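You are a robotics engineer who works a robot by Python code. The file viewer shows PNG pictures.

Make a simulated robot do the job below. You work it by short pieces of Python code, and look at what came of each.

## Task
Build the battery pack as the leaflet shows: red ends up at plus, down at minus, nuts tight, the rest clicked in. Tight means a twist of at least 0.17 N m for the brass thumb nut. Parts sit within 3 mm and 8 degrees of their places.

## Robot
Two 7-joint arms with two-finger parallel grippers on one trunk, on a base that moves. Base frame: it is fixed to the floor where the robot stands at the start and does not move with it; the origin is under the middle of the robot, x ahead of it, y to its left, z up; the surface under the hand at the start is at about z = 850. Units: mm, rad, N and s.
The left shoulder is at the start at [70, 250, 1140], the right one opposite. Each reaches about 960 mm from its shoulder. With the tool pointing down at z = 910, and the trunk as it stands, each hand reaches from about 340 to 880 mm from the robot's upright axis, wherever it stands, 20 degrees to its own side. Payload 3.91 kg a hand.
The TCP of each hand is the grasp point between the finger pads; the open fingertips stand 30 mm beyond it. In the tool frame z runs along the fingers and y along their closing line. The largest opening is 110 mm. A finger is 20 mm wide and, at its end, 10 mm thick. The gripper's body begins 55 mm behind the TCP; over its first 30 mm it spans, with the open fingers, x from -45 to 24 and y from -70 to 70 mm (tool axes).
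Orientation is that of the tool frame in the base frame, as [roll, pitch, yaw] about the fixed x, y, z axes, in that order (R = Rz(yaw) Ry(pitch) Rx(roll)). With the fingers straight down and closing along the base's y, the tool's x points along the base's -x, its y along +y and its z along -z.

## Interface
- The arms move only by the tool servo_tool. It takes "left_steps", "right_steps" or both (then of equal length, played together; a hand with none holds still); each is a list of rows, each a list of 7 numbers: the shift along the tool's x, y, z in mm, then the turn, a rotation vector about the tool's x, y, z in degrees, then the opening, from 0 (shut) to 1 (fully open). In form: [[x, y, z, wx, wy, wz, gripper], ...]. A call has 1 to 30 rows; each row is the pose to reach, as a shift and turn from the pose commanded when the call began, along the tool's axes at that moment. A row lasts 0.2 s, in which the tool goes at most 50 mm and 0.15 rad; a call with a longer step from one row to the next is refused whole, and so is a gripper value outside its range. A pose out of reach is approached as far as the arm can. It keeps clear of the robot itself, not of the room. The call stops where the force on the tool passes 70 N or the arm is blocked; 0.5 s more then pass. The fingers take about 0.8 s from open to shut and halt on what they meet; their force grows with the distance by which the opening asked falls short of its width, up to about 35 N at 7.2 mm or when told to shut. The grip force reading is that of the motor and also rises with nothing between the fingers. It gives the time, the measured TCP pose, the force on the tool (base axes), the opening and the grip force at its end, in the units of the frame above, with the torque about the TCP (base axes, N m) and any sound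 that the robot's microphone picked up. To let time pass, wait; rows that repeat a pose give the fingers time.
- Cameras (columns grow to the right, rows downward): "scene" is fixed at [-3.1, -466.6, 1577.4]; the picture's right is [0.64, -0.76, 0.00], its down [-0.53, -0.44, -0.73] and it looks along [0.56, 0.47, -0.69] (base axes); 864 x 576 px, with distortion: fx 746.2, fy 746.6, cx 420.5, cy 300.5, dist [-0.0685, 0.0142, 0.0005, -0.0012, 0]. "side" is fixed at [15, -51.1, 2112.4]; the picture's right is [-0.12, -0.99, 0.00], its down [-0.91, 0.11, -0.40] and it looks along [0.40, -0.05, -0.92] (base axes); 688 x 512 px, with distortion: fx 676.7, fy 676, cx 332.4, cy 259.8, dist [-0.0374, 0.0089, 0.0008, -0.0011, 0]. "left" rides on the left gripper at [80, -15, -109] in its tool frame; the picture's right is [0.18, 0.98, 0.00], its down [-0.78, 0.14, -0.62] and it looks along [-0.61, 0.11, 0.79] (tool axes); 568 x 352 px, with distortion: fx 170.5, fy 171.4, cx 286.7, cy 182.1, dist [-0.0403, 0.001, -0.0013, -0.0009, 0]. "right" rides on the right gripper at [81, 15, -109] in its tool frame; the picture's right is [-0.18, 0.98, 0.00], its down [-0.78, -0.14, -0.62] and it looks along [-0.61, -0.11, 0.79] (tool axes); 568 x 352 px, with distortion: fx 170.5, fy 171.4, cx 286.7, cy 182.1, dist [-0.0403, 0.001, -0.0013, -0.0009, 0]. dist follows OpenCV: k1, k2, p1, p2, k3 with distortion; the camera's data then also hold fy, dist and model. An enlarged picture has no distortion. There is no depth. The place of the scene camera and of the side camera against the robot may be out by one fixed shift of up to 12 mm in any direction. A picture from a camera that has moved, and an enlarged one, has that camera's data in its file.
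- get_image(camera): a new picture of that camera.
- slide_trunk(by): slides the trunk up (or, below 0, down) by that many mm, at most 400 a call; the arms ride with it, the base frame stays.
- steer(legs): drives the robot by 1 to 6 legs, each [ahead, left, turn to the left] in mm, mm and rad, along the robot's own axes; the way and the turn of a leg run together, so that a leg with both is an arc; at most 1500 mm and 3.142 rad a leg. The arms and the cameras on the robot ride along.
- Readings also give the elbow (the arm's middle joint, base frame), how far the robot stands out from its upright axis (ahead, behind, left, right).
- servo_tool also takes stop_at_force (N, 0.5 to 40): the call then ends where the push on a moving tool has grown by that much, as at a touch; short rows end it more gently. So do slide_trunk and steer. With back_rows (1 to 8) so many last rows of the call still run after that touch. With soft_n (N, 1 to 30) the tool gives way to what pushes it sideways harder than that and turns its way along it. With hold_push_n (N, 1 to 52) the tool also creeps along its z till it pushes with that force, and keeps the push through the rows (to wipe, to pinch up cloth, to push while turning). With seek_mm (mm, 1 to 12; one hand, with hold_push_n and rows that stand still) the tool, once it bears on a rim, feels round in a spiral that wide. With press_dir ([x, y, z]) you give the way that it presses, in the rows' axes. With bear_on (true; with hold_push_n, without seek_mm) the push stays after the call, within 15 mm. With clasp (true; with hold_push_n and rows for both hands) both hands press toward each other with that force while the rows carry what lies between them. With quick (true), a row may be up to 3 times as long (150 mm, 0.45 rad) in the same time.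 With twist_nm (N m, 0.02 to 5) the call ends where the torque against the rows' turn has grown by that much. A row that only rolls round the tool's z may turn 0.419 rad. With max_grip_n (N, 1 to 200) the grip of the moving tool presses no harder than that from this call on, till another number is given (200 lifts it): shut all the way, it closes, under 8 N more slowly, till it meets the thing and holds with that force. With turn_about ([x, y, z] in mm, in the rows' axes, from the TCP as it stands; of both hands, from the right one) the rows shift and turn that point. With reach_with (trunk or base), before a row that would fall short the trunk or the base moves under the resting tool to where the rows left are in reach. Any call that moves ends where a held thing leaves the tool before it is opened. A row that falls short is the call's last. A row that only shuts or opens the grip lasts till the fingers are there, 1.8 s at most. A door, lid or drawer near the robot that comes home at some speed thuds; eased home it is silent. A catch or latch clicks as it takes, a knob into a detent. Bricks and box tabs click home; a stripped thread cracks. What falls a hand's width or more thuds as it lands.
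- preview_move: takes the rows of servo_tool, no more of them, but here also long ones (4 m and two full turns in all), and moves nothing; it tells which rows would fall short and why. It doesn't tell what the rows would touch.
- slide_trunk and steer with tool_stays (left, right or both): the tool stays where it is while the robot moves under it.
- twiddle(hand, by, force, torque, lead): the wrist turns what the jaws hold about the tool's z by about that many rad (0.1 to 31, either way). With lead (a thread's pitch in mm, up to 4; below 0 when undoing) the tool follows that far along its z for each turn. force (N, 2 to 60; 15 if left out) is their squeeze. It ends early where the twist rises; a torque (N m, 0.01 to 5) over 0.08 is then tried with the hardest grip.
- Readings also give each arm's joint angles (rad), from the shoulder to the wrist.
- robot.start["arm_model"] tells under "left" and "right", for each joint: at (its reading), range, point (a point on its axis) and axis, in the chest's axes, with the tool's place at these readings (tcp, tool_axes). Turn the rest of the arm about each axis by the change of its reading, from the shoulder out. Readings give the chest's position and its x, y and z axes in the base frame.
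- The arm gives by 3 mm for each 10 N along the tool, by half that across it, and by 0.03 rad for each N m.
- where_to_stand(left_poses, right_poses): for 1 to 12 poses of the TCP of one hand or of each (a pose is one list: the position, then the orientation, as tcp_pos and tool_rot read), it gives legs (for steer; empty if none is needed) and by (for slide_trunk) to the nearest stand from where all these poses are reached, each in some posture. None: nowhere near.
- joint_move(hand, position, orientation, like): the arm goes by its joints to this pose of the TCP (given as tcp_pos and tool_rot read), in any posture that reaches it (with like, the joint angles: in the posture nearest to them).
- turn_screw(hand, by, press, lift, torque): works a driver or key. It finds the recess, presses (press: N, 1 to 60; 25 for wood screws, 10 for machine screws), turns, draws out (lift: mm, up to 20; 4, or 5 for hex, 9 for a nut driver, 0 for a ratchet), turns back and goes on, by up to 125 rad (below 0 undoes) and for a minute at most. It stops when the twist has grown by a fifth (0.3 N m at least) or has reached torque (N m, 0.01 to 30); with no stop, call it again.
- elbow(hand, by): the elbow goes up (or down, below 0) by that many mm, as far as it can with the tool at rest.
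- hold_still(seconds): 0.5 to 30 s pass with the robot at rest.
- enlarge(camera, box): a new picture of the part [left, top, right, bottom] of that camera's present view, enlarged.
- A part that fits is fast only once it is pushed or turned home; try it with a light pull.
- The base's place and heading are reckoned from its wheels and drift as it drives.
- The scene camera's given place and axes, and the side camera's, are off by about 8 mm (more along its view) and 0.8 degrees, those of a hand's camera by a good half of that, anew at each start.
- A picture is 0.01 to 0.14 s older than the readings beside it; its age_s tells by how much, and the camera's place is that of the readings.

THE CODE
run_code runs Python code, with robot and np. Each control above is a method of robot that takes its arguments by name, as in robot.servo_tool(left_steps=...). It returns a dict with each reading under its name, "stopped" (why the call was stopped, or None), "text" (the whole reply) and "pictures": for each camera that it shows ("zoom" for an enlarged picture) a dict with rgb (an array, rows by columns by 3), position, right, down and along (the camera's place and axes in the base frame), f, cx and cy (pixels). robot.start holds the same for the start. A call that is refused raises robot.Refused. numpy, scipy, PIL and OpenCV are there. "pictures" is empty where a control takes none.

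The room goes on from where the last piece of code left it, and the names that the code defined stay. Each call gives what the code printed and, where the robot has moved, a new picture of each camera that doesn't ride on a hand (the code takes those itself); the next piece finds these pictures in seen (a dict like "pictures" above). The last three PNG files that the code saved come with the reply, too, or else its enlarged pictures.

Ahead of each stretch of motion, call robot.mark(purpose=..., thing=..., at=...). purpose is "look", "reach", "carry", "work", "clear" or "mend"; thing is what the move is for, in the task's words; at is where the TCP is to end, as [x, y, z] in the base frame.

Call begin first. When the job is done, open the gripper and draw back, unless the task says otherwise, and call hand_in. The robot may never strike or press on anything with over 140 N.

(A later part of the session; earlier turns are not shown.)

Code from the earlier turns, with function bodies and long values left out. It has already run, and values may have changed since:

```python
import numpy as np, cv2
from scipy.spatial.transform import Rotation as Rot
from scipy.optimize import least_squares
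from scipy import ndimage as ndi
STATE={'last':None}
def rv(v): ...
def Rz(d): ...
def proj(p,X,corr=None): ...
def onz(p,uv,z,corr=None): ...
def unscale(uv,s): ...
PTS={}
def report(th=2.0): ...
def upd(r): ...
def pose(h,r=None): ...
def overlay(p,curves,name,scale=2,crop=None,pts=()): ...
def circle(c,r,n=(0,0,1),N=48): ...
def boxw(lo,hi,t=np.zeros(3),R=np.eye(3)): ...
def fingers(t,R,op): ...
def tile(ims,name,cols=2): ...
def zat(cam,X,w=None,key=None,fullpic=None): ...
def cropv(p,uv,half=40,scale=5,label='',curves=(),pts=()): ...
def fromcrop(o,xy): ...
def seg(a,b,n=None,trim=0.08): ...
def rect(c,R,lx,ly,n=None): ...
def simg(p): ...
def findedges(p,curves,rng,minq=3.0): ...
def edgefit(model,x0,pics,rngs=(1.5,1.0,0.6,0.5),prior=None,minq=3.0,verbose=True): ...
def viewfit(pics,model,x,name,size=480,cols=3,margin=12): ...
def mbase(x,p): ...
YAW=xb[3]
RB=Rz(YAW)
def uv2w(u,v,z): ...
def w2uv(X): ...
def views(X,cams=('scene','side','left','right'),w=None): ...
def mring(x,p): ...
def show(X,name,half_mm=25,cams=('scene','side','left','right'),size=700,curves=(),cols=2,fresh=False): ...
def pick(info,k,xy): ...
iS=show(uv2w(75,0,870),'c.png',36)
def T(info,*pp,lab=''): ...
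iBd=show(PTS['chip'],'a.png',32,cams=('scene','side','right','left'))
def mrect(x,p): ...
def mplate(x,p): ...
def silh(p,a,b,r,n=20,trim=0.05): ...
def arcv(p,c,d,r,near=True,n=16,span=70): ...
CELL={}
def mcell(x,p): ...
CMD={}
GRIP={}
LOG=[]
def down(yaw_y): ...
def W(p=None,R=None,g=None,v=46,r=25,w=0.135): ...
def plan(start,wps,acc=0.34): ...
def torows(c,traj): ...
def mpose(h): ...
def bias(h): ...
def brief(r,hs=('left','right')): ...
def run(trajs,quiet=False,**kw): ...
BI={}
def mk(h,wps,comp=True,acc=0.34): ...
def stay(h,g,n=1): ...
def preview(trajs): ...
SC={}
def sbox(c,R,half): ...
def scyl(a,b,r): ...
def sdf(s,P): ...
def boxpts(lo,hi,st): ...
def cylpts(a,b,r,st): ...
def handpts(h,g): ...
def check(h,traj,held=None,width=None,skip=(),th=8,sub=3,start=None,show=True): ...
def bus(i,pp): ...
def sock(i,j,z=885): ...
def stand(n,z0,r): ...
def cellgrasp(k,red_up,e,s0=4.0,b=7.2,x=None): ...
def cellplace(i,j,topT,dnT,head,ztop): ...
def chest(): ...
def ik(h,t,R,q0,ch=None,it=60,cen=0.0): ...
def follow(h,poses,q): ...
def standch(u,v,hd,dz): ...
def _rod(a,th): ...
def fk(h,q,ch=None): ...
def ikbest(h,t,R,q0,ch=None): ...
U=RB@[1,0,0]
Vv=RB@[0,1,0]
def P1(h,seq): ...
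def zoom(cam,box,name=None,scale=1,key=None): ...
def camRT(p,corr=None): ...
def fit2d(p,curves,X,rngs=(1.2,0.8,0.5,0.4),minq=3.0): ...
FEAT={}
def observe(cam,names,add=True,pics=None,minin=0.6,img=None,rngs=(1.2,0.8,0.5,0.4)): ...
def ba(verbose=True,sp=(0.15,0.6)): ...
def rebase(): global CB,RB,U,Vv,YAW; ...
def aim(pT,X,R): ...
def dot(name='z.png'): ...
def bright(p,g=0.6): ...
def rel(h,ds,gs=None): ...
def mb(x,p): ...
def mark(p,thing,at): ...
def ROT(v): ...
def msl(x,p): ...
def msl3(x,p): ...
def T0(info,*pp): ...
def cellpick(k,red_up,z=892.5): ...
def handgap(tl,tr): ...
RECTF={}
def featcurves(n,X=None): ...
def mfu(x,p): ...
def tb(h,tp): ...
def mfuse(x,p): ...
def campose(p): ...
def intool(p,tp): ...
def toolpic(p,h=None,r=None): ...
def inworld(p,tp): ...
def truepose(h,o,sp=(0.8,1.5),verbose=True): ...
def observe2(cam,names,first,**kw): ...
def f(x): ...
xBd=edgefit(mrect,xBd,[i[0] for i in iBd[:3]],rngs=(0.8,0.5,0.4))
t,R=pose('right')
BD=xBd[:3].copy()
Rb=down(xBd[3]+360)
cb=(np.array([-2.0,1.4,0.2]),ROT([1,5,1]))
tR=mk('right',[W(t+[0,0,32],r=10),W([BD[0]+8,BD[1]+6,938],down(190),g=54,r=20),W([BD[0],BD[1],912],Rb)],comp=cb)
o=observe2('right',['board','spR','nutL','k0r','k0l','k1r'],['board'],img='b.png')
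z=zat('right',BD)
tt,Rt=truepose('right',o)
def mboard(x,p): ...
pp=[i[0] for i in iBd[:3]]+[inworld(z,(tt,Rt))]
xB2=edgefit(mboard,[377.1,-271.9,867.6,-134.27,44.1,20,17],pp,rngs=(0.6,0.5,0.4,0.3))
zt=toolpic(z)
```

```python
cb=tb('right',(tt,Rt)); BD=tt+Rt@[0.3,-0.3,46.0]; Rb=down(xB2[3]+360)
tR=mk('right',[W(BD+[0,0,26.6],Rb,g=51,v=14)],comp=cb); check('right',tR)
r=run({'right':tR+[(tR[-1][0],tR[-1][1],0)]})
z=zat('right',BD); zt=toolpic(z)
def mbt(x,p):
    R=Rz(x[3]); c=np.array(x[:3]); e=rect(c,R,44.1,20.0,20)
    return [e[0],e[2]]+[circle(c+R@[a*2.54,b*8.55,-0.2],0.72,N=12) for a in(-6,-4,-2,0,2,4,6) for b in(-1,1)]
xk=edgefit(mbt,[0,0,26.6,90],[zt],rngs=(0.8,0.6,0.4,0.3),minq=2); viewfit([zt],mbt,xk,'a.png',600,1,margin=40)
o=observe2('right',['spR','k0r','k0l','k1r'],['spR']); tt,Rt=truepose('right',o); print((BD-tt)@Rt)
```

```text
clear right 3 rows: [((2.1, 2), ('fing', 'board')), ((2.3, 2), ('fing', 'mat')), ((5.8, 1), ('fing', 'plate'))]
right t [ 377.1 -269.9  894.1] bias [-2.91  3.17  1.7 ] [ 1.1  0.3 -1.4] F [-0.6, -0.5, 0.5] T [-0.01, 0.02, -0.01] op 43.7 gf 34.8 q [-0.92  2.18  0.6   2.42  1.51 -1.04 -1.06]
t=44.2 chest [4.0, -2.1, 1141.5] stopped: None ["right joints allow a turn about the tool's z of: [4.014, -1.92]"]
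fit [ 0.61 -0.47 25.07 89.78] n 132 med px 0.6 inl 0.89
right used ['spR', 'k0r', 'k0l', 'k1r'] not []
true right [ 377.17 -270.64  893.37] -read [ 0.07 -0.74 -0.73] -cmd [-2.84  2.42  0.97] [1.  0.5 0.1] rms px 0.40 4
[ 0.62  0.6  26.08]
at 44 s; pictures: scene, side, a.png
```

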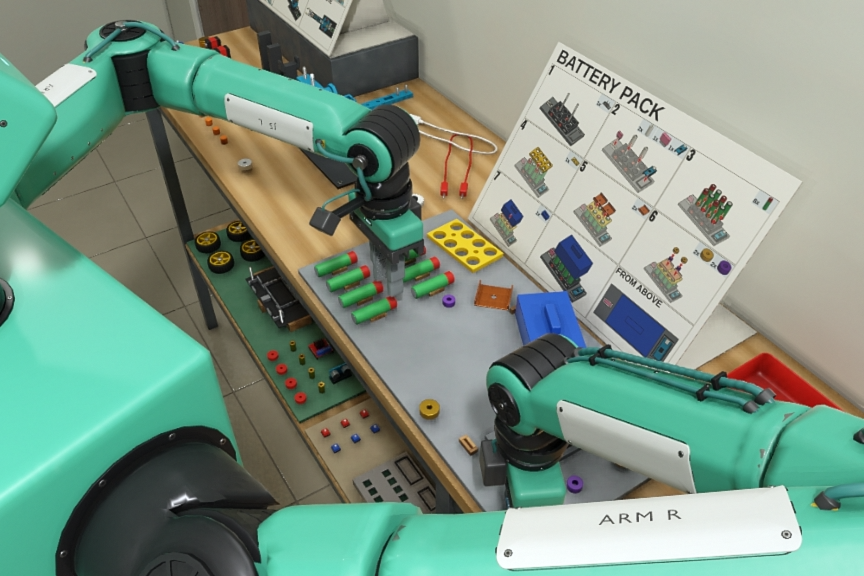

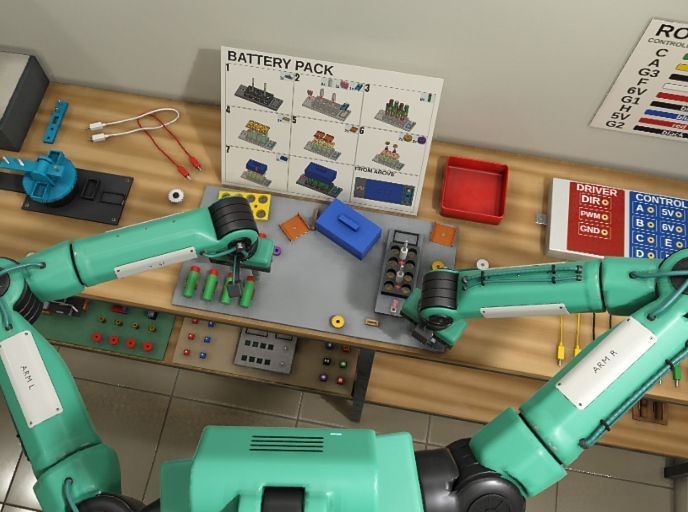

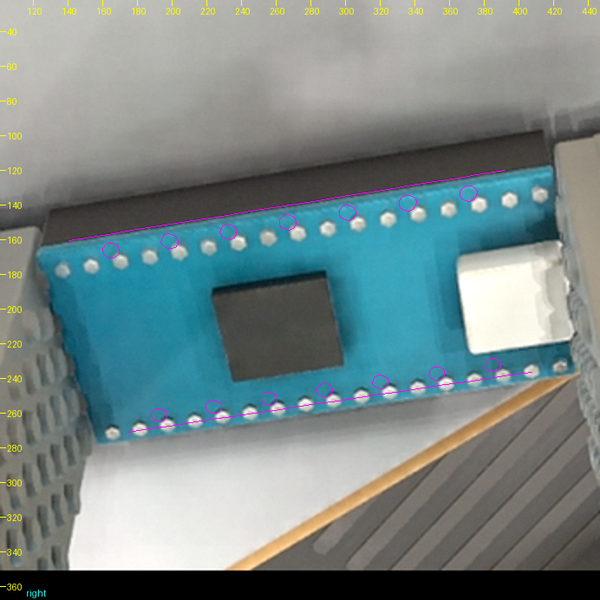

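```python
def boardpose(z,x0):
    zt=toolpic(z); im=z['rgb'].astype(float); red=cv2.GaussianBlur(im[...,0],(0,0),1.0)
    M=np.array([[b*8.53,a*2.54,-0.3] for a in range(-8,9) for b in(-1,1)]); x=np.array(x0,float)
    for it in range(4):
        uv=proj(zt,M@rv(x[3:]/1000).T+x[:3]); D_=[]
        for u,v in uv:
            u0,v0=int(round(u)),int(round(v)); w=red[v0-7:v0+8,u0-7:u0+8]; th=(w.max()+np.median(w))/2; lab,n=ndi.label(w>th); k=lab[np.unravel_index(w.argmax(),w.shape)]
            cy,cx=ndi.center_of_mass(lab==k); D_.append((u0-7+cx,v0-7+cy))
        D_=np.array(D_); s=least_squares(lambda y:np.r_[((proj(zt,M@rv(y[3:]/1000).T+y[:3])-D_)/0.4).ravel(),y[3:]/6],x,loss='cauchy'); x=s.x
    print('board in tool',x,'med px %.2f'%(0.4*np.median(np.abs(s.fun[:-3])))); return x
xk=boardpose(z,[-0.4,0.1,26.2,0,0,0]); dot()
fr=np.array([T0(iS,(0,(291,125)),(1,(809,162)),(2,(598,1277)),(3,(1108,1081))),T0(iS,(0,(627,449)),(1,(1248,241)),(2,(61,1042)),(3,(754,1034))),T0(iS,(0,(429,560)),(1,(1214,452)),(3,(804,856))),T0(iS,(1,(773,371)),(2,(614,1050)),(3,(1173,908)))]); print(w2uv(fr),w2uv(fr.mean(0)))
FR=uv2w(76.2,0.06,871.2)
HP=np.array([xk[0],xk[1],xk[2]+7.8]); held=boxpts(xk[:3]+[-10,-22,-3],xk[:3]+[10,22,7.8],2); SC.pop('board')
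Rp=down(YAW+90); tg=aim(HP,FR+[0,0,6],Rp); cb=(np.array([-1.8,1.4,0.0]),ROT([0.5,4,0]))
tR=mk('right',[W(tt+[0,0,42],r=20),W(uv2w(50,-62,940),down(105),r=30),W(tg+[0,0,25],Rp,r=14),W(tg,v=14)],comp=cb)
check('right',tR,held,44); preview({'right':tR});
```

```text
board in tool [-0.05  0.21 24.4   2.14 -5.35 -1.11] med px 0.10
[[ 89.76  25.54 871.22]
 [ 89.66 -25.31 871.29]
 [ 63.3  -25.34 870.55]
 [ 63.01  25.32 870.8 ]] [ 76.43   0.05 870.96]
clear right 25 rows: [((2.6, 0), ('held', 'mat')), ((4.8, 0), ('fing', 'mat')), ((5.4, 24), ('held', 'frame')), ((7.6, 24), ('fing', 'frame'))]
preview: every row is in reach
at 44 s; pictures: scene, side, z.png
```

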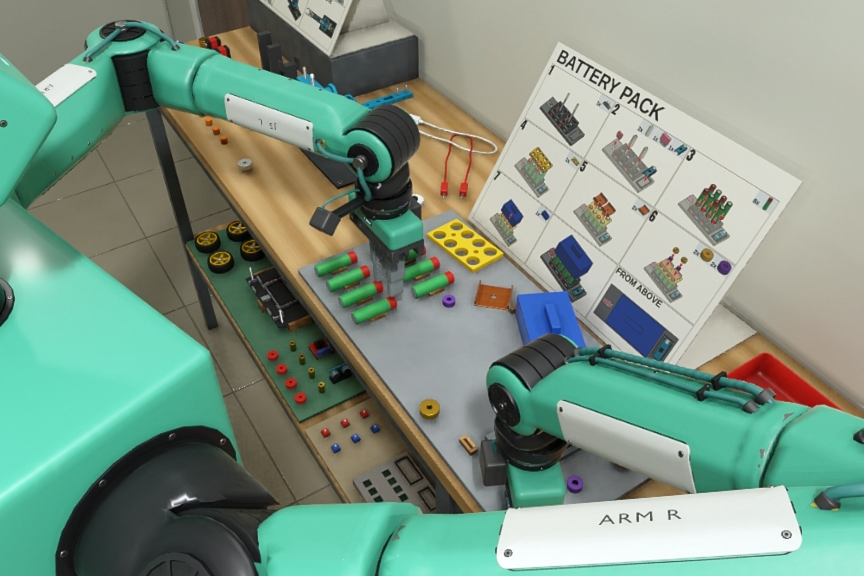

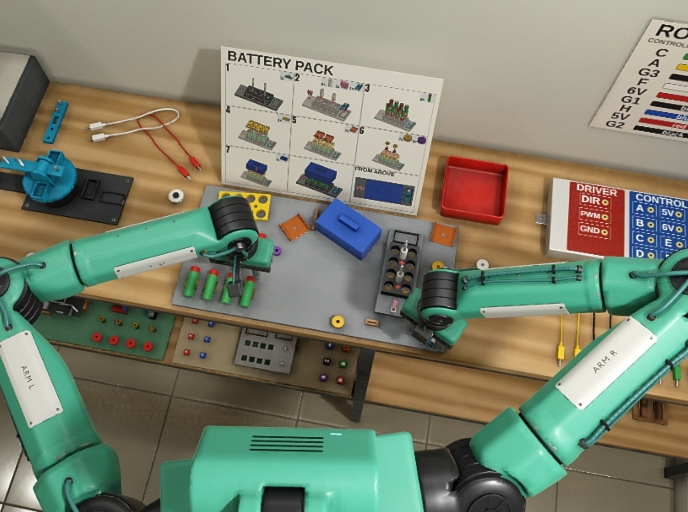

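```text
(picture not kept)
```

```python
xh=boardpose(pp[3],[0.2,-0.3,46,0,0,0])
b4=np.array([T0(iBd,(0,(224,200)),(1,(824,269)),(2,(485,1046)),(3,(1183,1102))),T0(iBd,(0,(406,184)),(1,(913,149)),(2,(371,1214))),T0(iBd,(0,(495,584)),(1,(1228,370)),(2,(82,932))),T0(iBd,(0,(306,601)),(1,(1139,492)),(2,(192,747)))])
print(b4,np.linalg.norm(b4[0]-b4[3]),np.linalg.norm(b4[1]-b4[2]),np.linalg.norm(b4[0]-b4[1]),np.linalg.norm(b4[3]-b4[2]))
mark('carry','circuit board',tg-[0,0,9])
r=run({'right':tR})
o=observe2('right',['nutR','busR','k3l','k3r','k2r','k2l','stud2'],['k3l','k3r'],img='b.png',minin=0.55); tt,Rt=truepose('right',o)
z=zat('right',FR+[0,0,8]); xk2=boardpose(z,xk)
Bw=tt+Rt@HP; print(w2uv(Bw))
overlay(bright(inworld(z,(tt,Rt)),0.5),rect(FR,RB,26.6,50.8)+boxw(xk2[:3]+[-10,-22,0],xk2[:3]+[10,22,7.8],tt,Rt),'a.png',2);
```

```text
board in tool [ 0.32 -0.04 45.17 -3.6   3.68 -0.02] med px 0.10
[[ 385.12 -251.35  868.18]
 [ 397.43 -263.26  868.  ]
 [ 368.98 -292.44  868.06]
 [ 356.81 -280.53  868.01]] 40.657019360666574 40.75943779862244 17.130784969414776 17.02866043052561
right t [ 585.7 -267.2  912.8] bias [-2.01  0.86  3.4 ] [ 4.9 -0.6  1.8] F [-0.1, -0.2, -0.5] T [0.03, 0.01, 0.0] op 43.7 gf 34.5 q [-1.    2.49  0.65  1.8   1.96 -0.98  1.13]
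t=49.7 chest [4.9, -1.3, 1139.0] stopped: None ["right joints allow a turn about the tool's z of: [1.92, -4.189]"]
right used ['busR', 'k3l', 'k2r', 'k2l', 'stud2'] not ['nutR', 'k3r']
true right [ 586.16 -267.95  912.36] -read [ 0.46 -0.75 -0.44] -cmd [-1.56  0.11  2.96] [ 3.6 -1.6  3.3] rms px 0.30 5
board in tool [-0.11  0.22 24.5   7.06 -7.84 -2.06] med px 0.08
[ 76.98  -0.93 880.16]
at 50 s; pictures: scene, side, b.png, a.png
```

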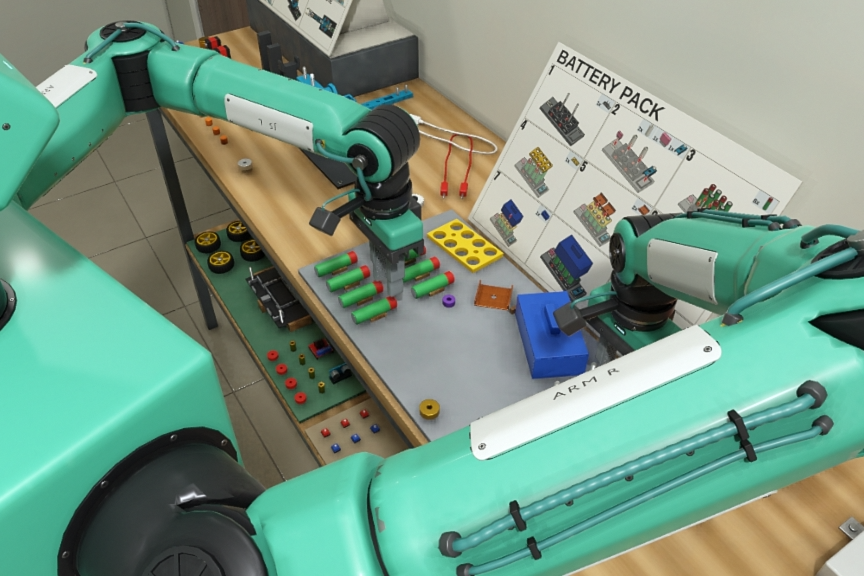

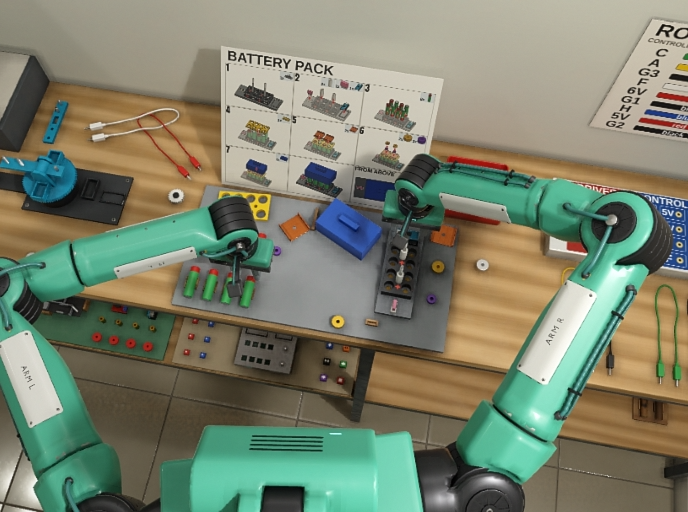

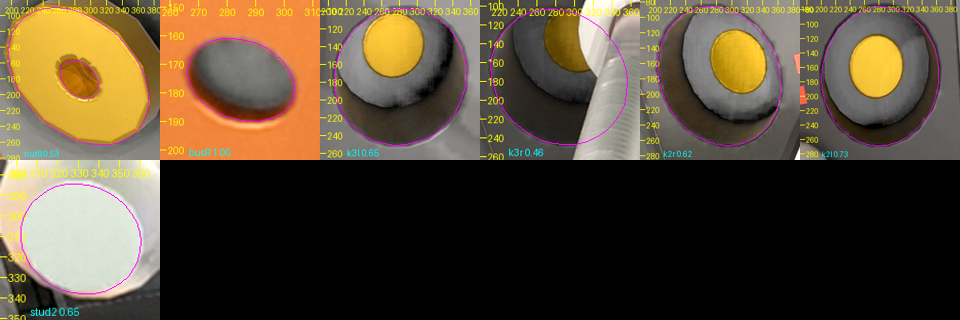

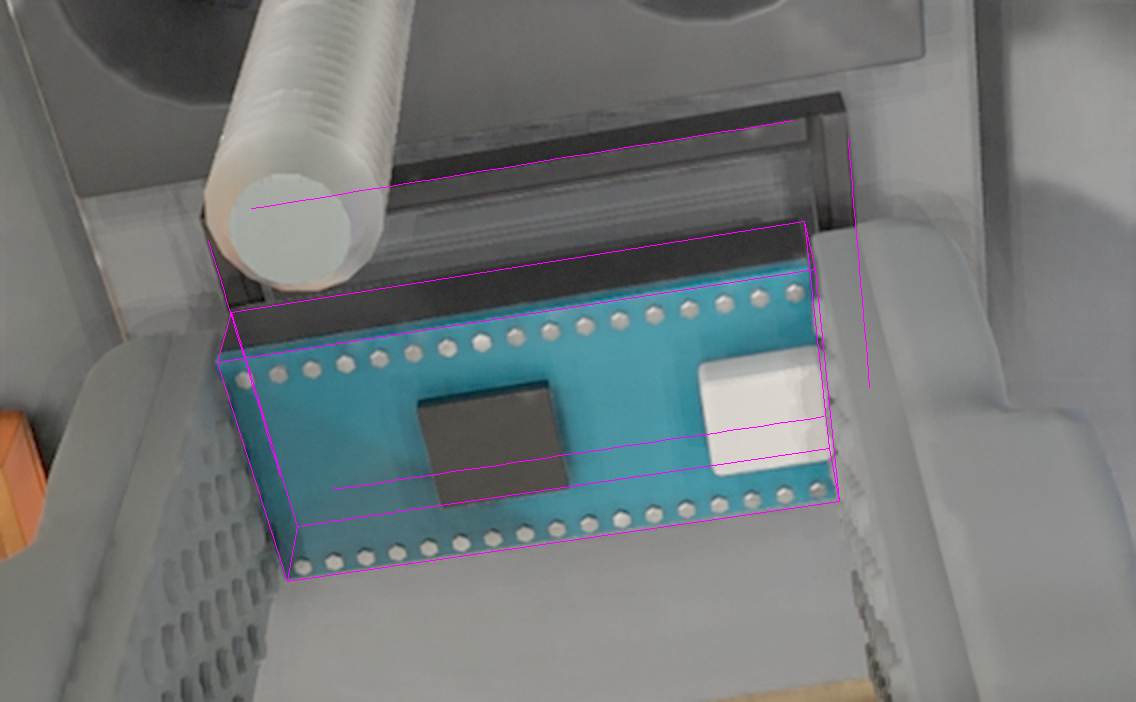

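```python
c=-0.9*U+1.0*Vv; BI['right']=bias('right')[0]; Rn=ROT([-2,3,-2])@CMD['right'][1]
mark('work','circuit board',tt+c-[0,0,12])
ds=[c-[0,0,d] for d in np.r_[2,5,np.arange(7.5,20,1.5)]]
tR=[(a,Rn,g) for a,b,g in rel('right',ds)]
r=run({'right':tR},stop_at_force=24)
o=observe2('right',['nutR','busR','k3l','k2r','k2l'],['k3l','k2l'],minin=0.55); tt,Rt=truepose('right',o)
z=zat('right',FR+[0,0,4]); xk2=boardpose(z,xk); print(w2uv(tt+Rt@xk2[:3]))
overlay(bright(inworld(z,(tt,Rt)),0.5),rect(FR,RB,26.6,50.8),'a.png',1.5);
```

```text
right t [ 585.9 -264.8  902.5] bias [-2.01  0.86  3.4 ] [2.4 2.1 2.7] F [0.5, -1.7, 3.5] T [-0.02, -0.04, -0.03] op 43.1 gf 34.9 q [-1.02  2.5   0.65  1.79  1.95 -0.96  1.14]
t=52.6 chest [4.5, -1.4, 1138.7] stopped: stopped in row 11 (right hand): the force on the tool changed by as much as was asked; the commanded pose now lies on the row's line, as far along as the tool got ["right joints allow a turn about the tool's z of: [1.745, -4.189]", "stopped in row 11 (right hand): the force on the tool changed by as much as was asked; the commanded pose now lies on the row's line, as far along as the tool got"]
right used ['nutR', 'busR', 'k3l', 'k2r', 'k2l'] not []
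true right [ 586.19 -266.04  902.16] -read [ 0.29 -1.24 -0.34] -cmd [-1.73 -0.37  3.06] [ 1.8 -1.1  5.6] rms px 0.72 5
board in tool [-0.1   0.23 24.46  6.37 -5.84 -1.77] med px 0.09
[ 76.36   0.76 877.7 ]
at 53 s; pictures: scene, side, a.png
```

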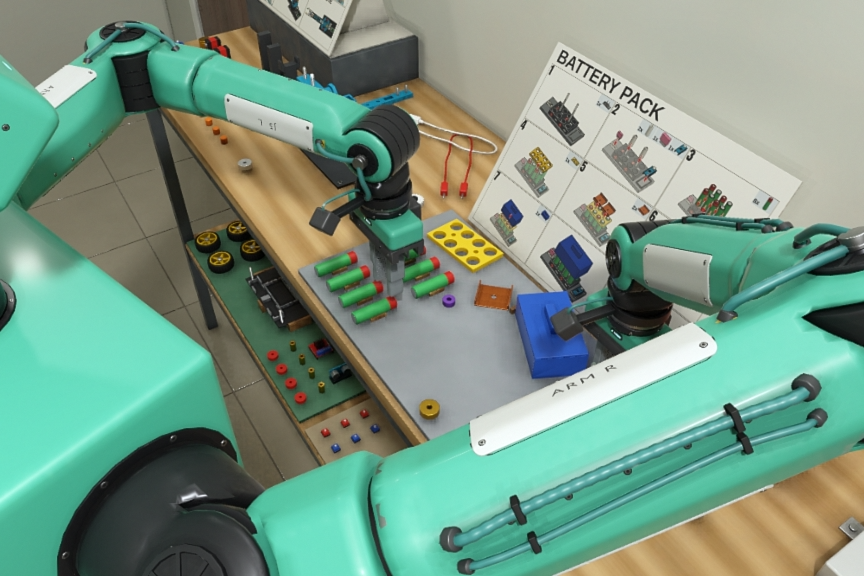

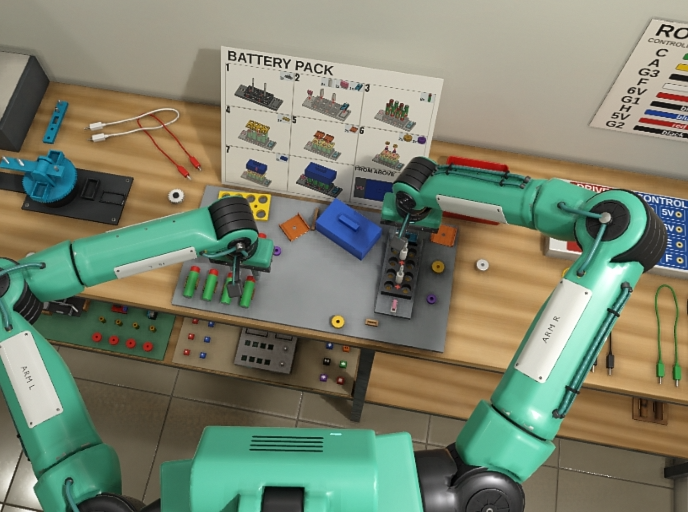

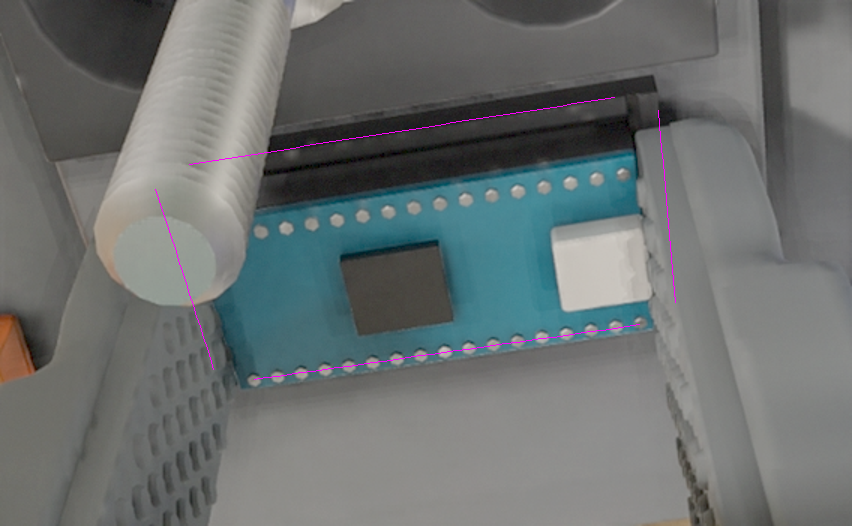

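```python
src15=r'''
import re
def run(trajs,quiet=False,**kw):
    N=max(len(t) for t in trajs.values()); trajs={h:list(t)+[t[-1]]*(N-len(t)) for h,t in trajs.items()}
    nc=(N+29)//30; cuts=[round(N*i/nc) for i in range(nc+1)]
    for h in trajs:
        if np.linalg.norm(STATE['last'][h+'_wrist_force'])<2.5: BI[h]=bias(h)[0]
    for a,b in zip(cuts,cuts[1:]):
        r=upd(robot.servo_tool(**{h+'_steps':torows(CMD[h],t[a:b]) for h,t in trajs.items()},**kw)); LOG.append(r['text'])
        m=re.search(r'row (\d+)',r['stopped'] or '')
        for h,t in trajs.items():
            k=b-1 if not m else a+int(m.group(1))-1; prev=t[k-1] if k>a else (CMD[h][0],CMD[h][1],GRIP[h])
            CMD[h]=(t[k][0].copy(),t[k][1].copy()); GRIP[h]=t[k][2]
            tm,Rm=pose(h); est=tm-BI[h]-0.3*np.array(r[h+'_wrist_force'])
            if kw.get('seek_mm'): CMD[h]=(est,CMD[h][1])
            elif kw.get('hold_push_n'): d=CMD[h][1][:,2]; CMD[h]=(t[k][0]+d*((est-t[k][0])@d),CMD[h][1])
            elif r['stopped']:
                d=t[k][0]-prev[0]
                if np.linalg.norm(d)>1e-6: d=d/np.linalg.norm(d); CMD[h]=(t[k][0]+d*((est-t[k][0])@d),CMD[h][1])
                if Rot.from_matrix(Rm@CMD[h][1].T).magnitude()>0.03: CMD[h]=(CMD[h][0],Rm)
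        if r['stopped']: break
    if not quiet: brief(r,list(trajs))
    return r
def brief(r,hs=('left','right')):
    for h in hs:
        t,R=pose(h,r); b,dR=bias(h)
        print(h,'t',t,'bias',b,np.round(Rot.from_matrix(dR).as_rotvec()*1000,1),'F',r[h+'_wrist_force'],'T',r[h+'_ft_torque'],'op',r[h+'_opening'],'gf',r[h+'_grasp_force'],'q',np.round(r[h+'_joint angles'],1))
    known=('left_','right_','time:','trunk travel','robot x','stands out','chest ','left joints','right joints')
    print('t=%.1f'%r['time'],[l[:260] for l in r['text'].split('\n') if l.strip() and not l.startswith(known)])
'''
open('geo.py','a').write(src15); exec(src15)
CMD['right']=(np.array([tR[-1][0][0],tR[-1][0][1],902.3-3.1-1.0]),Rn)
mark('work','circuit board',[tt[0],tt[1],907])
r=run({'right':stay('right',49)},quiet=True)
r=run({'right':rel('right',[[0,0,6],[0,0,14],[0,0,16],[0,0,16]],[49,49,25,0])})
z=zat('right',FR+[0,0,4]); o=observe2('right',['nutR','busR','k3l','k2r','k2l'],['k3l','k2l'],minin=0.55); tt,Rt=truepose('right',o)
overlay(bright(inworld(z,(tt,Rt)),0.5),rect(FR,RB,26.6,50.8)+boxw((-10.3,-22,-7.5),(10.3,22,0),uv2w(76.2,0,875.5),RB),'a.png',1.5);
```

```text
right t [ 588.1 -265.3  915.4] bias [0.93 1.53 1.2 ] [1.3 2.5 0.7] F [0.1, 0.5, 0.1] T [0.0, -0.02, 0.02] op 0.0 gf 24.6 q [-1.   2.5  0.7  1.8  2.  -1.   1.1]
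t=55.1 []
right used ['busR', 'k3l', 'k2r', 'k2l'] not ['nutR']
true right [ 586.78 -265.54  916.84] -read [-1.32 -0.24  1.44] -cmd [-0.39  1.29  2.64] [0.1 1.9 3.7] rms px 0.24 4
at 55 s; pictures: scene, side, a.png
```

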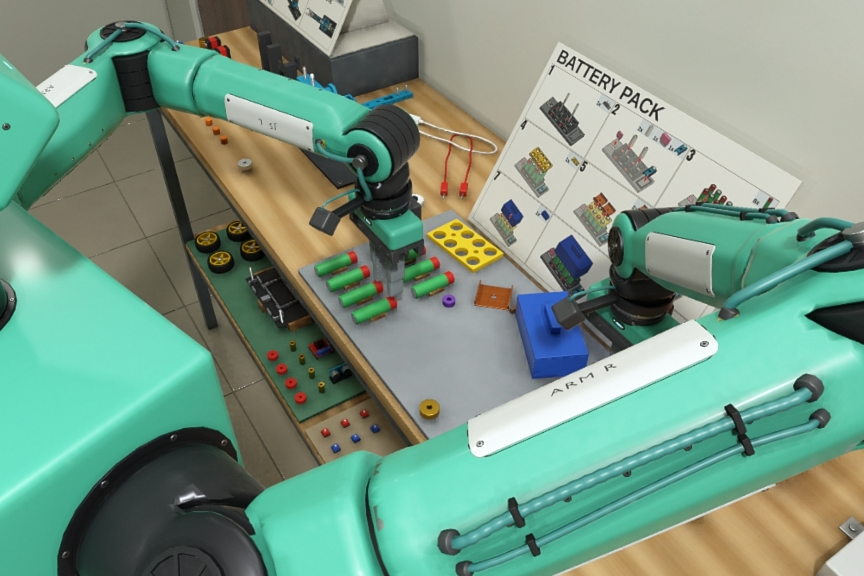

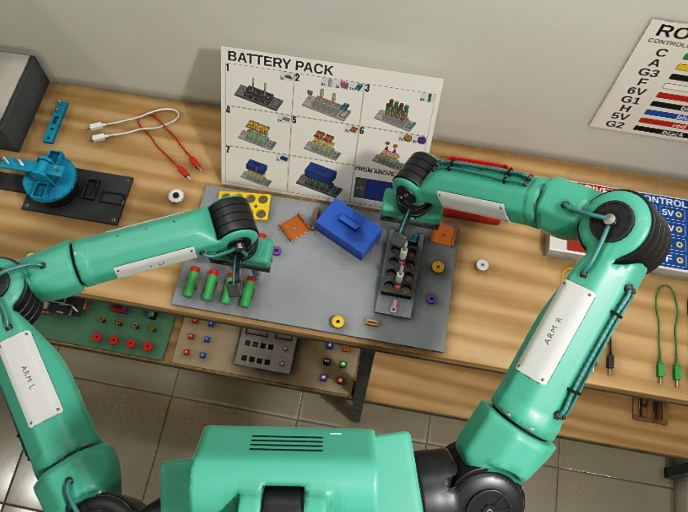

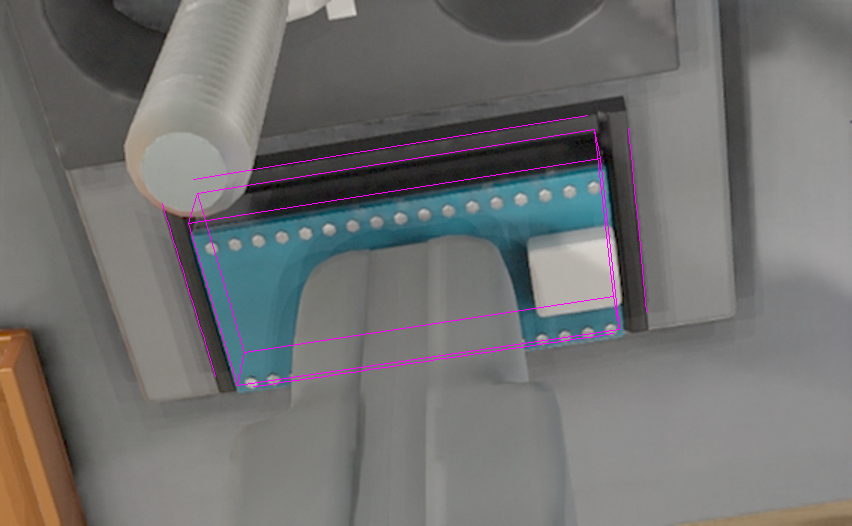

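```python
ds=[-0.6*U-0.4*Vv-[0,0,d] for d in np.r_[4,7,np.arange(9,23,2)]]
r=run({'right':rel('right',ds)},stop_at_force=34)
z=zat('right',FR+[0,0,4]); o=observe2('right',['nutR','busR','k3l','k2r','k2l'],['k3l','k2l'],minin=0.55); tt,Rt=truepose('right',o)
overlay(bright(inworld(z,(tt,Rt)),0.5),rect(FR,RB,26.6,50.8)+boxw((-10.3,-22,-7.5),(10.3,22,0),uv2w(76.2,0,875.5),RB),'a.png',1.5);
```

```text
right t [ 583.6 -265.9  908.6] bias [-2.88  1.12 15.4 ] [-2.5 -2.6  2.7] F [-3.2, -3.7, 27.0] T [-0.17, 0.03, -0.03] op 0.0 gf 24.8 q [-1.   2.5  0.6  1.8  2.  -1.   1.1]
t=57.2 ['heard: snap']
right used ['nutR', 'busR', 'k3l', 'k2r', 'k2l'] not []
true right [ 584.23 -265.88  908.01] -read [ 0.63  0.02 -0.59] -cmd [-2.25  1.14 14.81] [-3.6 -4.   5.4] rms px 0.55 5
at 57 s; pictures: scene, side, a.png
```

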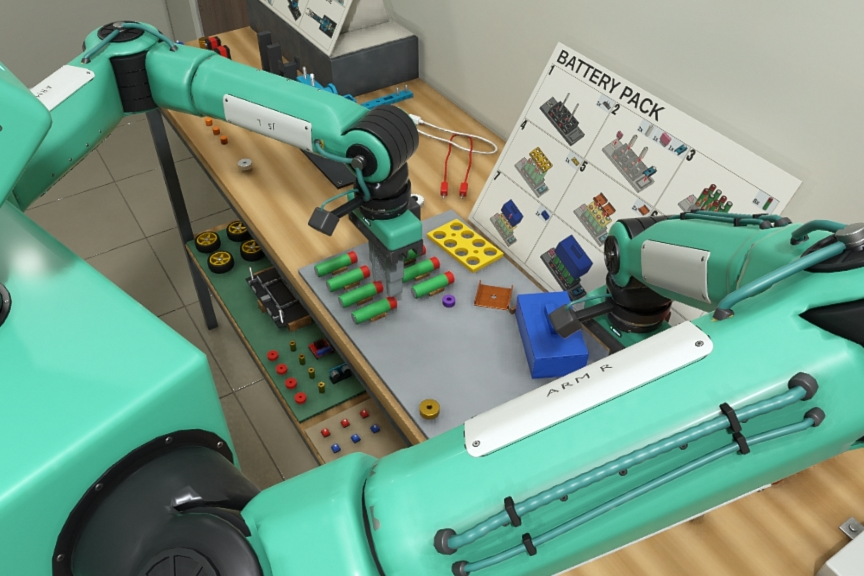

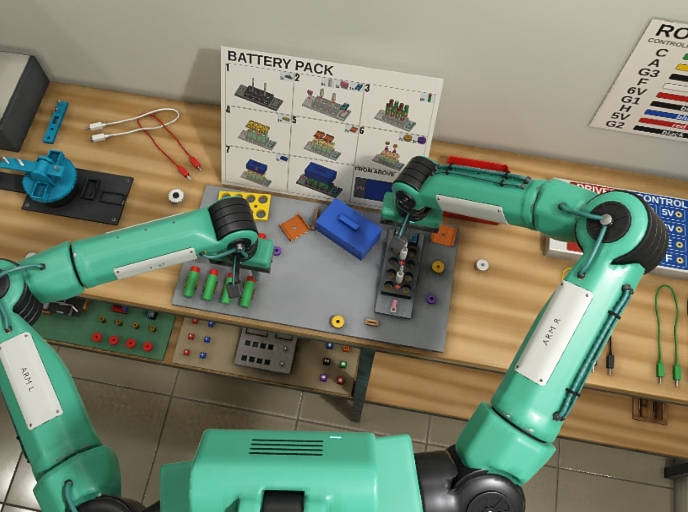

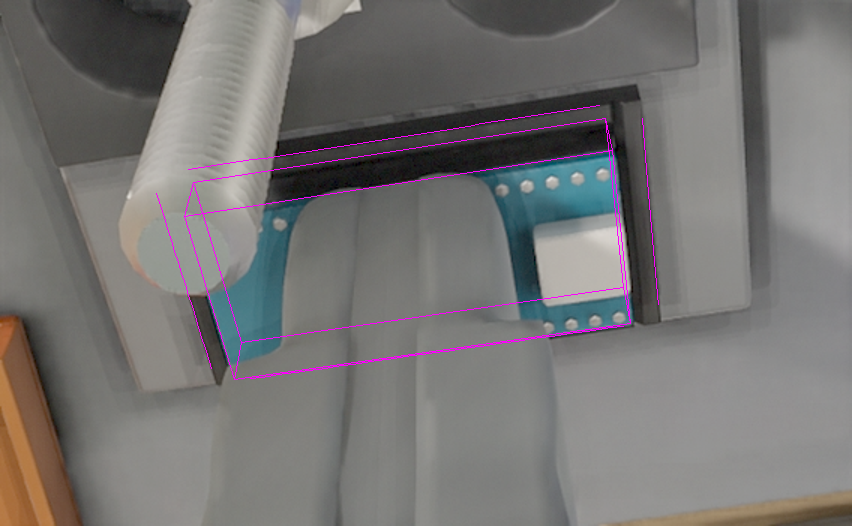

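```python
SC['board']=sbox(uv2w(76.2,0,873.5),RB,(10.3,22,6))
for k,x in CELL.items():
    d=Rz(x[3])@[1,0,0]; a=np.array([x[0],x[1],869.2]); SC[k]=scyl(a,a+d*65,9.2)
def cellarc(k,p):
    x=CELL[k]; d=Rz(x[3])@[1,0,0]; a=np.array([x[0],x[1],869.2]); return a,d
def lcell(k,guess):
    """lying cell k in the left tool frame: flat end x,y and heading, for a given depth"""
    a,d=cellarc(k,None); z=zat('left',a+d*32,130); zt=toolpic(z); tg,Rg=guess; a0=(a-tg)@Rg; d0=d@Rg
    def m(x,p):
        aa=np.array([x[0],x[1],a0[2]]); dd=Rz(x[2])@d0; return silh(p,aa+dd*3,aa+dd*18,9.2,10)+silh(p,aa+dd*46,aa+dd*62,9.2,10)+[arcv(p,aa+dd*52.55,dd,9.2,span=50)]
    x=edgefit(m,[a0[0],a0[1],0],[zt],rngs=(2.5,1.5,0.8,0.5),prior=[3,3,1],verbose=False); print(k,'in left tool: flat end',x[:2],'expected',a0,'turn %.2f'%x[2]); return x,zt,m
x,zt,m=lcell('n1',pose('left')); viewfit([zt],m,x,'a.png',400,1)
Z=np.array([0,0,1.]); ctop=(-Vv+Z)/np.sqrt(2); zl=(-Vv-Z)/np.sqrt(2)
RLH=np.stack([ctop,np.cross(zl,ctop),zl],1); RRH=np.stack([-U,np.cross(-ctop,-U),-ctop],1)
HG=uv2w(-10,85,978); tLH=HG-RLH@[0,0,23.8]
def tRHf(red_up): return HG+ctop*(56+18)+U*(-4.5 if red_up else 4.5)
heldL=cylpts((-9,0,23.8),(56,0,23.8),9.2,3)
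pc,Rc=cellpick('n1',0,893); cbL=(np.array([-0.3,1.9,-0.2]),ROT([0.5,3,1.5]))
tL=mk('left',[W(pc,Rc,v=25)],comp=cbL); check('left',tL)
cbR=(np.array([-1.8,1.2,1.5]),ROT([2,2,2]))
tR=mk('right',[W(uv2w(76,0,985),g=31,r=25),W(tRHf(0)+ctop*28,RRH)],comp=cbR); check('right',tR)
```

```text
n1 in left tool: flat end [55.43 -0.88] expected [55.23  0.26 63.29] turn -0.11
clear left 4 rows: [((2.6, 3), ('fing', 'n1')), ((2.6, 3), ('fing', 'railn1')), ((3.2, 3), ('fing', 'mat')), ((3.8, 3), ('fing', 'railn2')), ((6.5, 2), ('fing', 'n2'))]
clear right 11 rows: [((-6.0, 0), ('fing', 'board')), ((-2.6, 0), ('fing', 'plate')), ((-1.8, 0), ('fing', 'frame')), ((5.5, 0), ('fing', 'mat'))]
at 57 s; pictures: a.png
```

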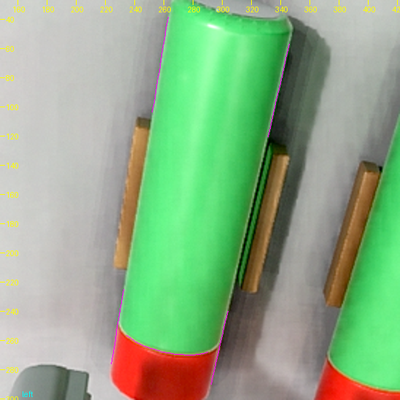

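```python
cbL=(np.array([-0.15,2.9,-0.3]),ROT([0.5,3,1.5]))
tL=mk('left',[W(pc,Rc,v=25)],comp=cbL); tL=tL+[(tL[-1][0],tL[-1][1],0)]*4
mark('reach','cell',pc)
r=run({'left':tL,'right':tR})
x,zt,m=lcell('n1',pose('left')); SC.pop('n1')
cbLH=(np.array([-0.5,1.5,0]),ROT([0,2,2]))
tL=mk('left',[W(pc+[0,0,45],r=22),W(tLH,RLH)],comp=cbLH); check('left',tL,heldL,18.4); handgap(tL,stay('right',31)); dot()
```

```text
left t [530.6  53.1 893.5] bias [-0.9   1.17  0.2 ] [4.2 2.9 5.2] F [1.7, 3.6, 0.3] T [0.09, -0.02, -0.06] op 16.9 gf 34.7 q [ 1.5  0.5 -1.7  1.8 -1.6  1.5 -2.1]
right t [ 512.6 -228.9 1052.5] bias [-1.72  0.89  3.88] [-1.6  0.  -3.3] F [0.1, -0.4, -0.3] T [0.0, 0.0, 0.0] op 30.8 gf 0.0 q [-0.8  2.   0.9  2.1  2.2 -0.7  0.9]
t=59.7 []
n1 in left tool: flat end [55.78  0.26] expected [55.77  2.   24.36] turn -0.13
clear left 17 rows: [((-2.7, 0), ('held', 'railn1')), ((2.5, 0), ('held', 'mat')), ((2.8, 0), ('fing', 'railn1')), ((5.6, 0), ('fing', 'mat'))]
hand gap [174. 174. 170. 161. 148. 134. 121. 111. 103.  96.  91.  87.  85.  76.  67.  62.  60.]
at 60 s; pictures: scene, side, z.png
```

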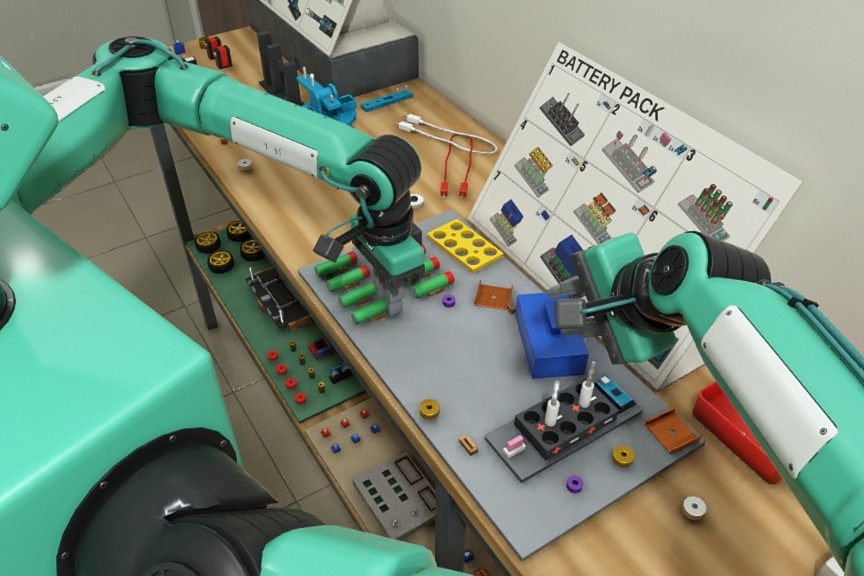

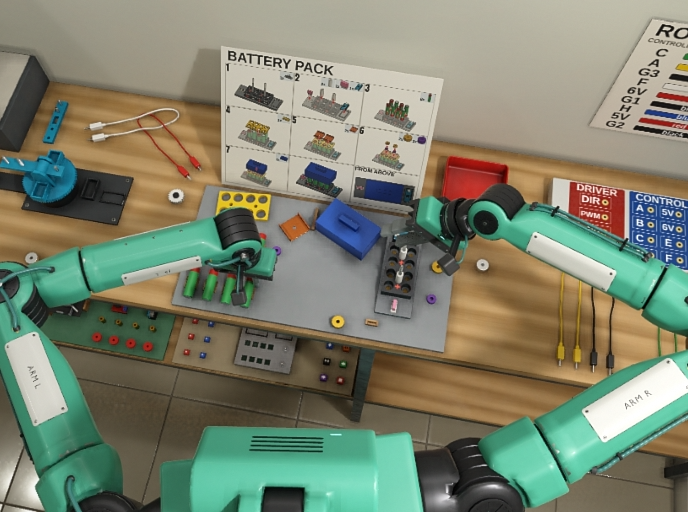

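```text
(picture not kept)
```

```python
mark('carry','cell',tLH)
r=run({'left':tL})
def cellT(x): 
    """x: top x,y,z in the tool, tilt about x and y in mrad -> top, direction to the bottom"""
    return np.array(x[:3]),rv(np.array([x[3],x[4],0])/1000)@[0,0,1.]
def mcellR(x,p,red_up):
    a,d=cellT(x); b=a+d*65
    if p['cam']=='right':
        if red_up: cv=[circle(a,3.5,d,24),arcv(p,a+d*12.45,d,9.2,span=50),arcv(p,b-d*1.0,d,8.8,span=60)]
        else: cv=[circle(a,7.0,d,36),arcv(p,a+d*52.55,d,9.2,span=60),arcv(p,b-d*1.6,d,9.05,span=60)]
        return cv+silh(p,a+d*32,b-d*3,9.2,14)
    return silh(p,a+d*16,b-d*22,9.2,14)+[arcv(p,a+d*(12.45 if red_up else 52.55),d,9.2,span=50)]
tl,Rl=pose('left'); tr,Rr=pose('right')
top=tl+Rl@[55.8,0.1,24]; print('top in right tool by readings',(top-tr)@Rr, (Rl[:,0]@Rr))
zr=zat('right',top-ctop*25,120); zl=zat('left',top-ctop*15,150); zs=zat('scene',top-ctop*20)
cv=[circle(top,7,Rl[:,0]),circle(top-Rl[:,0]*52.55,9.2,Rl[:,0])]
tile([overlay(bright(zr),cv,None,1.2),overlay(bright(zl),cv,None,1.2),overlay(bright(zs),cv+fingers(tr,Rr,31),None,0.8)],'a.png')
```

```text
left t [ 537.1 -143.4  995.1] bias [0.34 0.85 0.27] [-0.3  6.3  0.2] F [-0.2, 0.1, -0.7] T [0.02, 0.01, -0.02] op 16.9 gf 35.1 q [ 1.4  0.3 -1.4  1.6 -1.2  1.  -0.7]
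t=63.7 []
top in right tool by readings [ 4.28 -1.23 47.31] [-0.01 -0.   -1.  ]
at 64 s; pictures: scene, side, a.png
```

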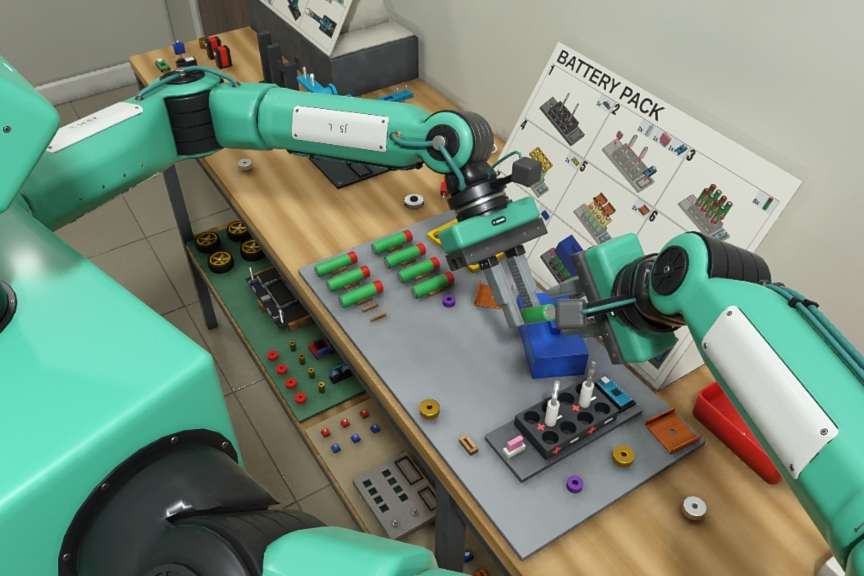

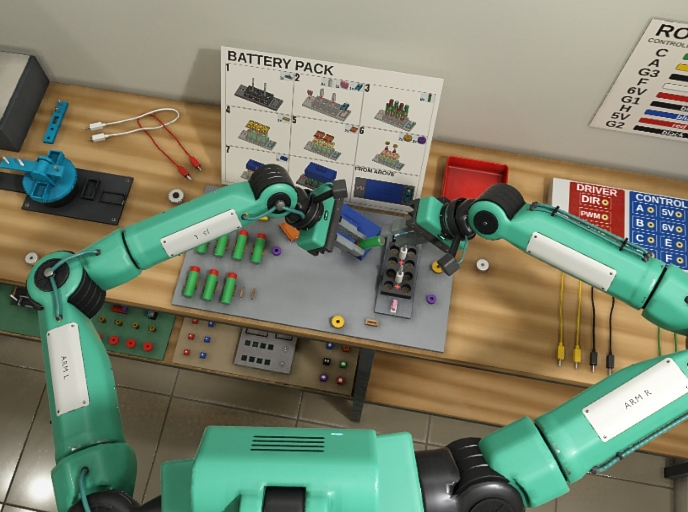

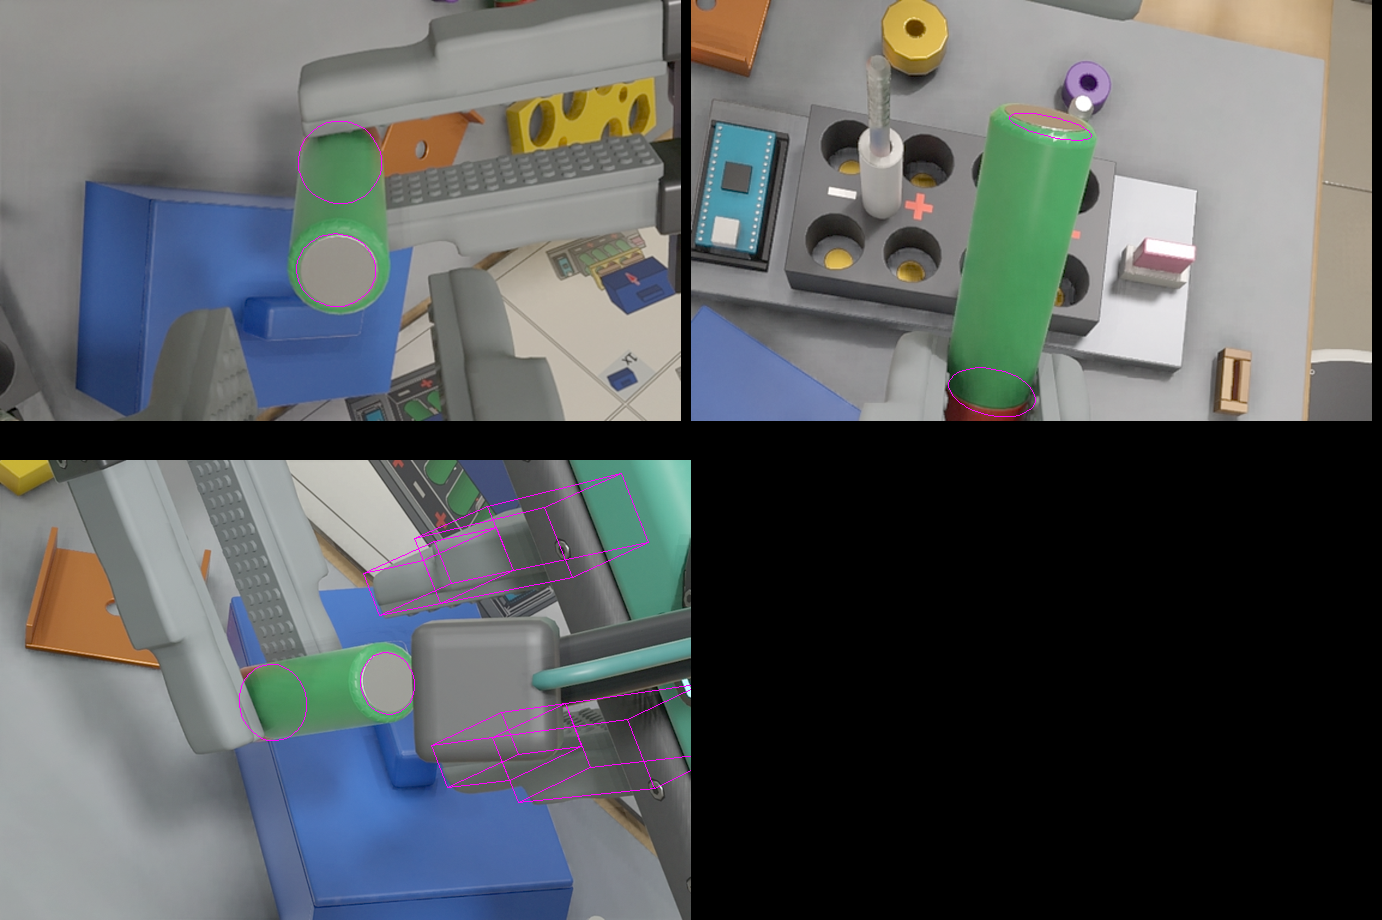

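```python
zrt=toolpic(zr)
def mtop(x,p): a,d=cellT(x); return [circle(a,7.0,d,48)]+silh(p,a+d*6,a+d*40,9.2,14)
xr=edgefit(mtop,[4.28,-1.23,47.3,0,0],[zrt],rngs=(1.5,1,0.6,0.4),prior=[2,2,2,8,8])
# true poses: left from the pack, right from its screws in the scene camera
oL=observe2('left',['k3l','k2l','k3r','nutR','busR','stud2','stud1'],['k3l','k2l','nutR'],minin=0.55); tL_,RL_=truepose('left',oL)
zlt=toolpic(zl); pp=[intool(inworld(zl,(tL_,RL_)),(tr,Rr)),intool(zs,(tr,Rr))]
def m2(x,p):
    a,d=cellT(x); return [circle(a,7.0,d,48)]+silh(p,a+d*6,a+d*40,9.2,14)
xw=edgefit(m2,[4.28,-1.23,47.3,0,0],pp,rngs=(1.5,1,0.6,0.4),prior=[2,2,2,8,8])
a,d=cellT(xw); print('cell in left tool',(tr+Rr@a-tL_)@RL_,(Rr@d)@RL_*100)
viewfit([zrt],mtop,xr,'a.png',360,1);
```

```text
fit [ 10.58   1.52  33.47 -24.71 -20.87] n 46 med px 0.46 inl 0.87
left used ['k3l', 'k2l', 'k3r', 'nutR', 'busR', 'stud2', 'stud1'] not []
true left [ 536.98 -144.01  994.59] -read [-0.12 -0.61 -0.51] -cmd [ 0.22  0.24 -0.24] [-1.5  3.9  2.3] rms px 1.11 7
fit [ 4.26 -0.86 46.87  1.62 -1.58] n 151 med px 0.27 inl 0.91
cell in left tool [56.15  0.23 22.86] [-100.     -0.86    0.24]
at 64 s; pictures: a.png
```

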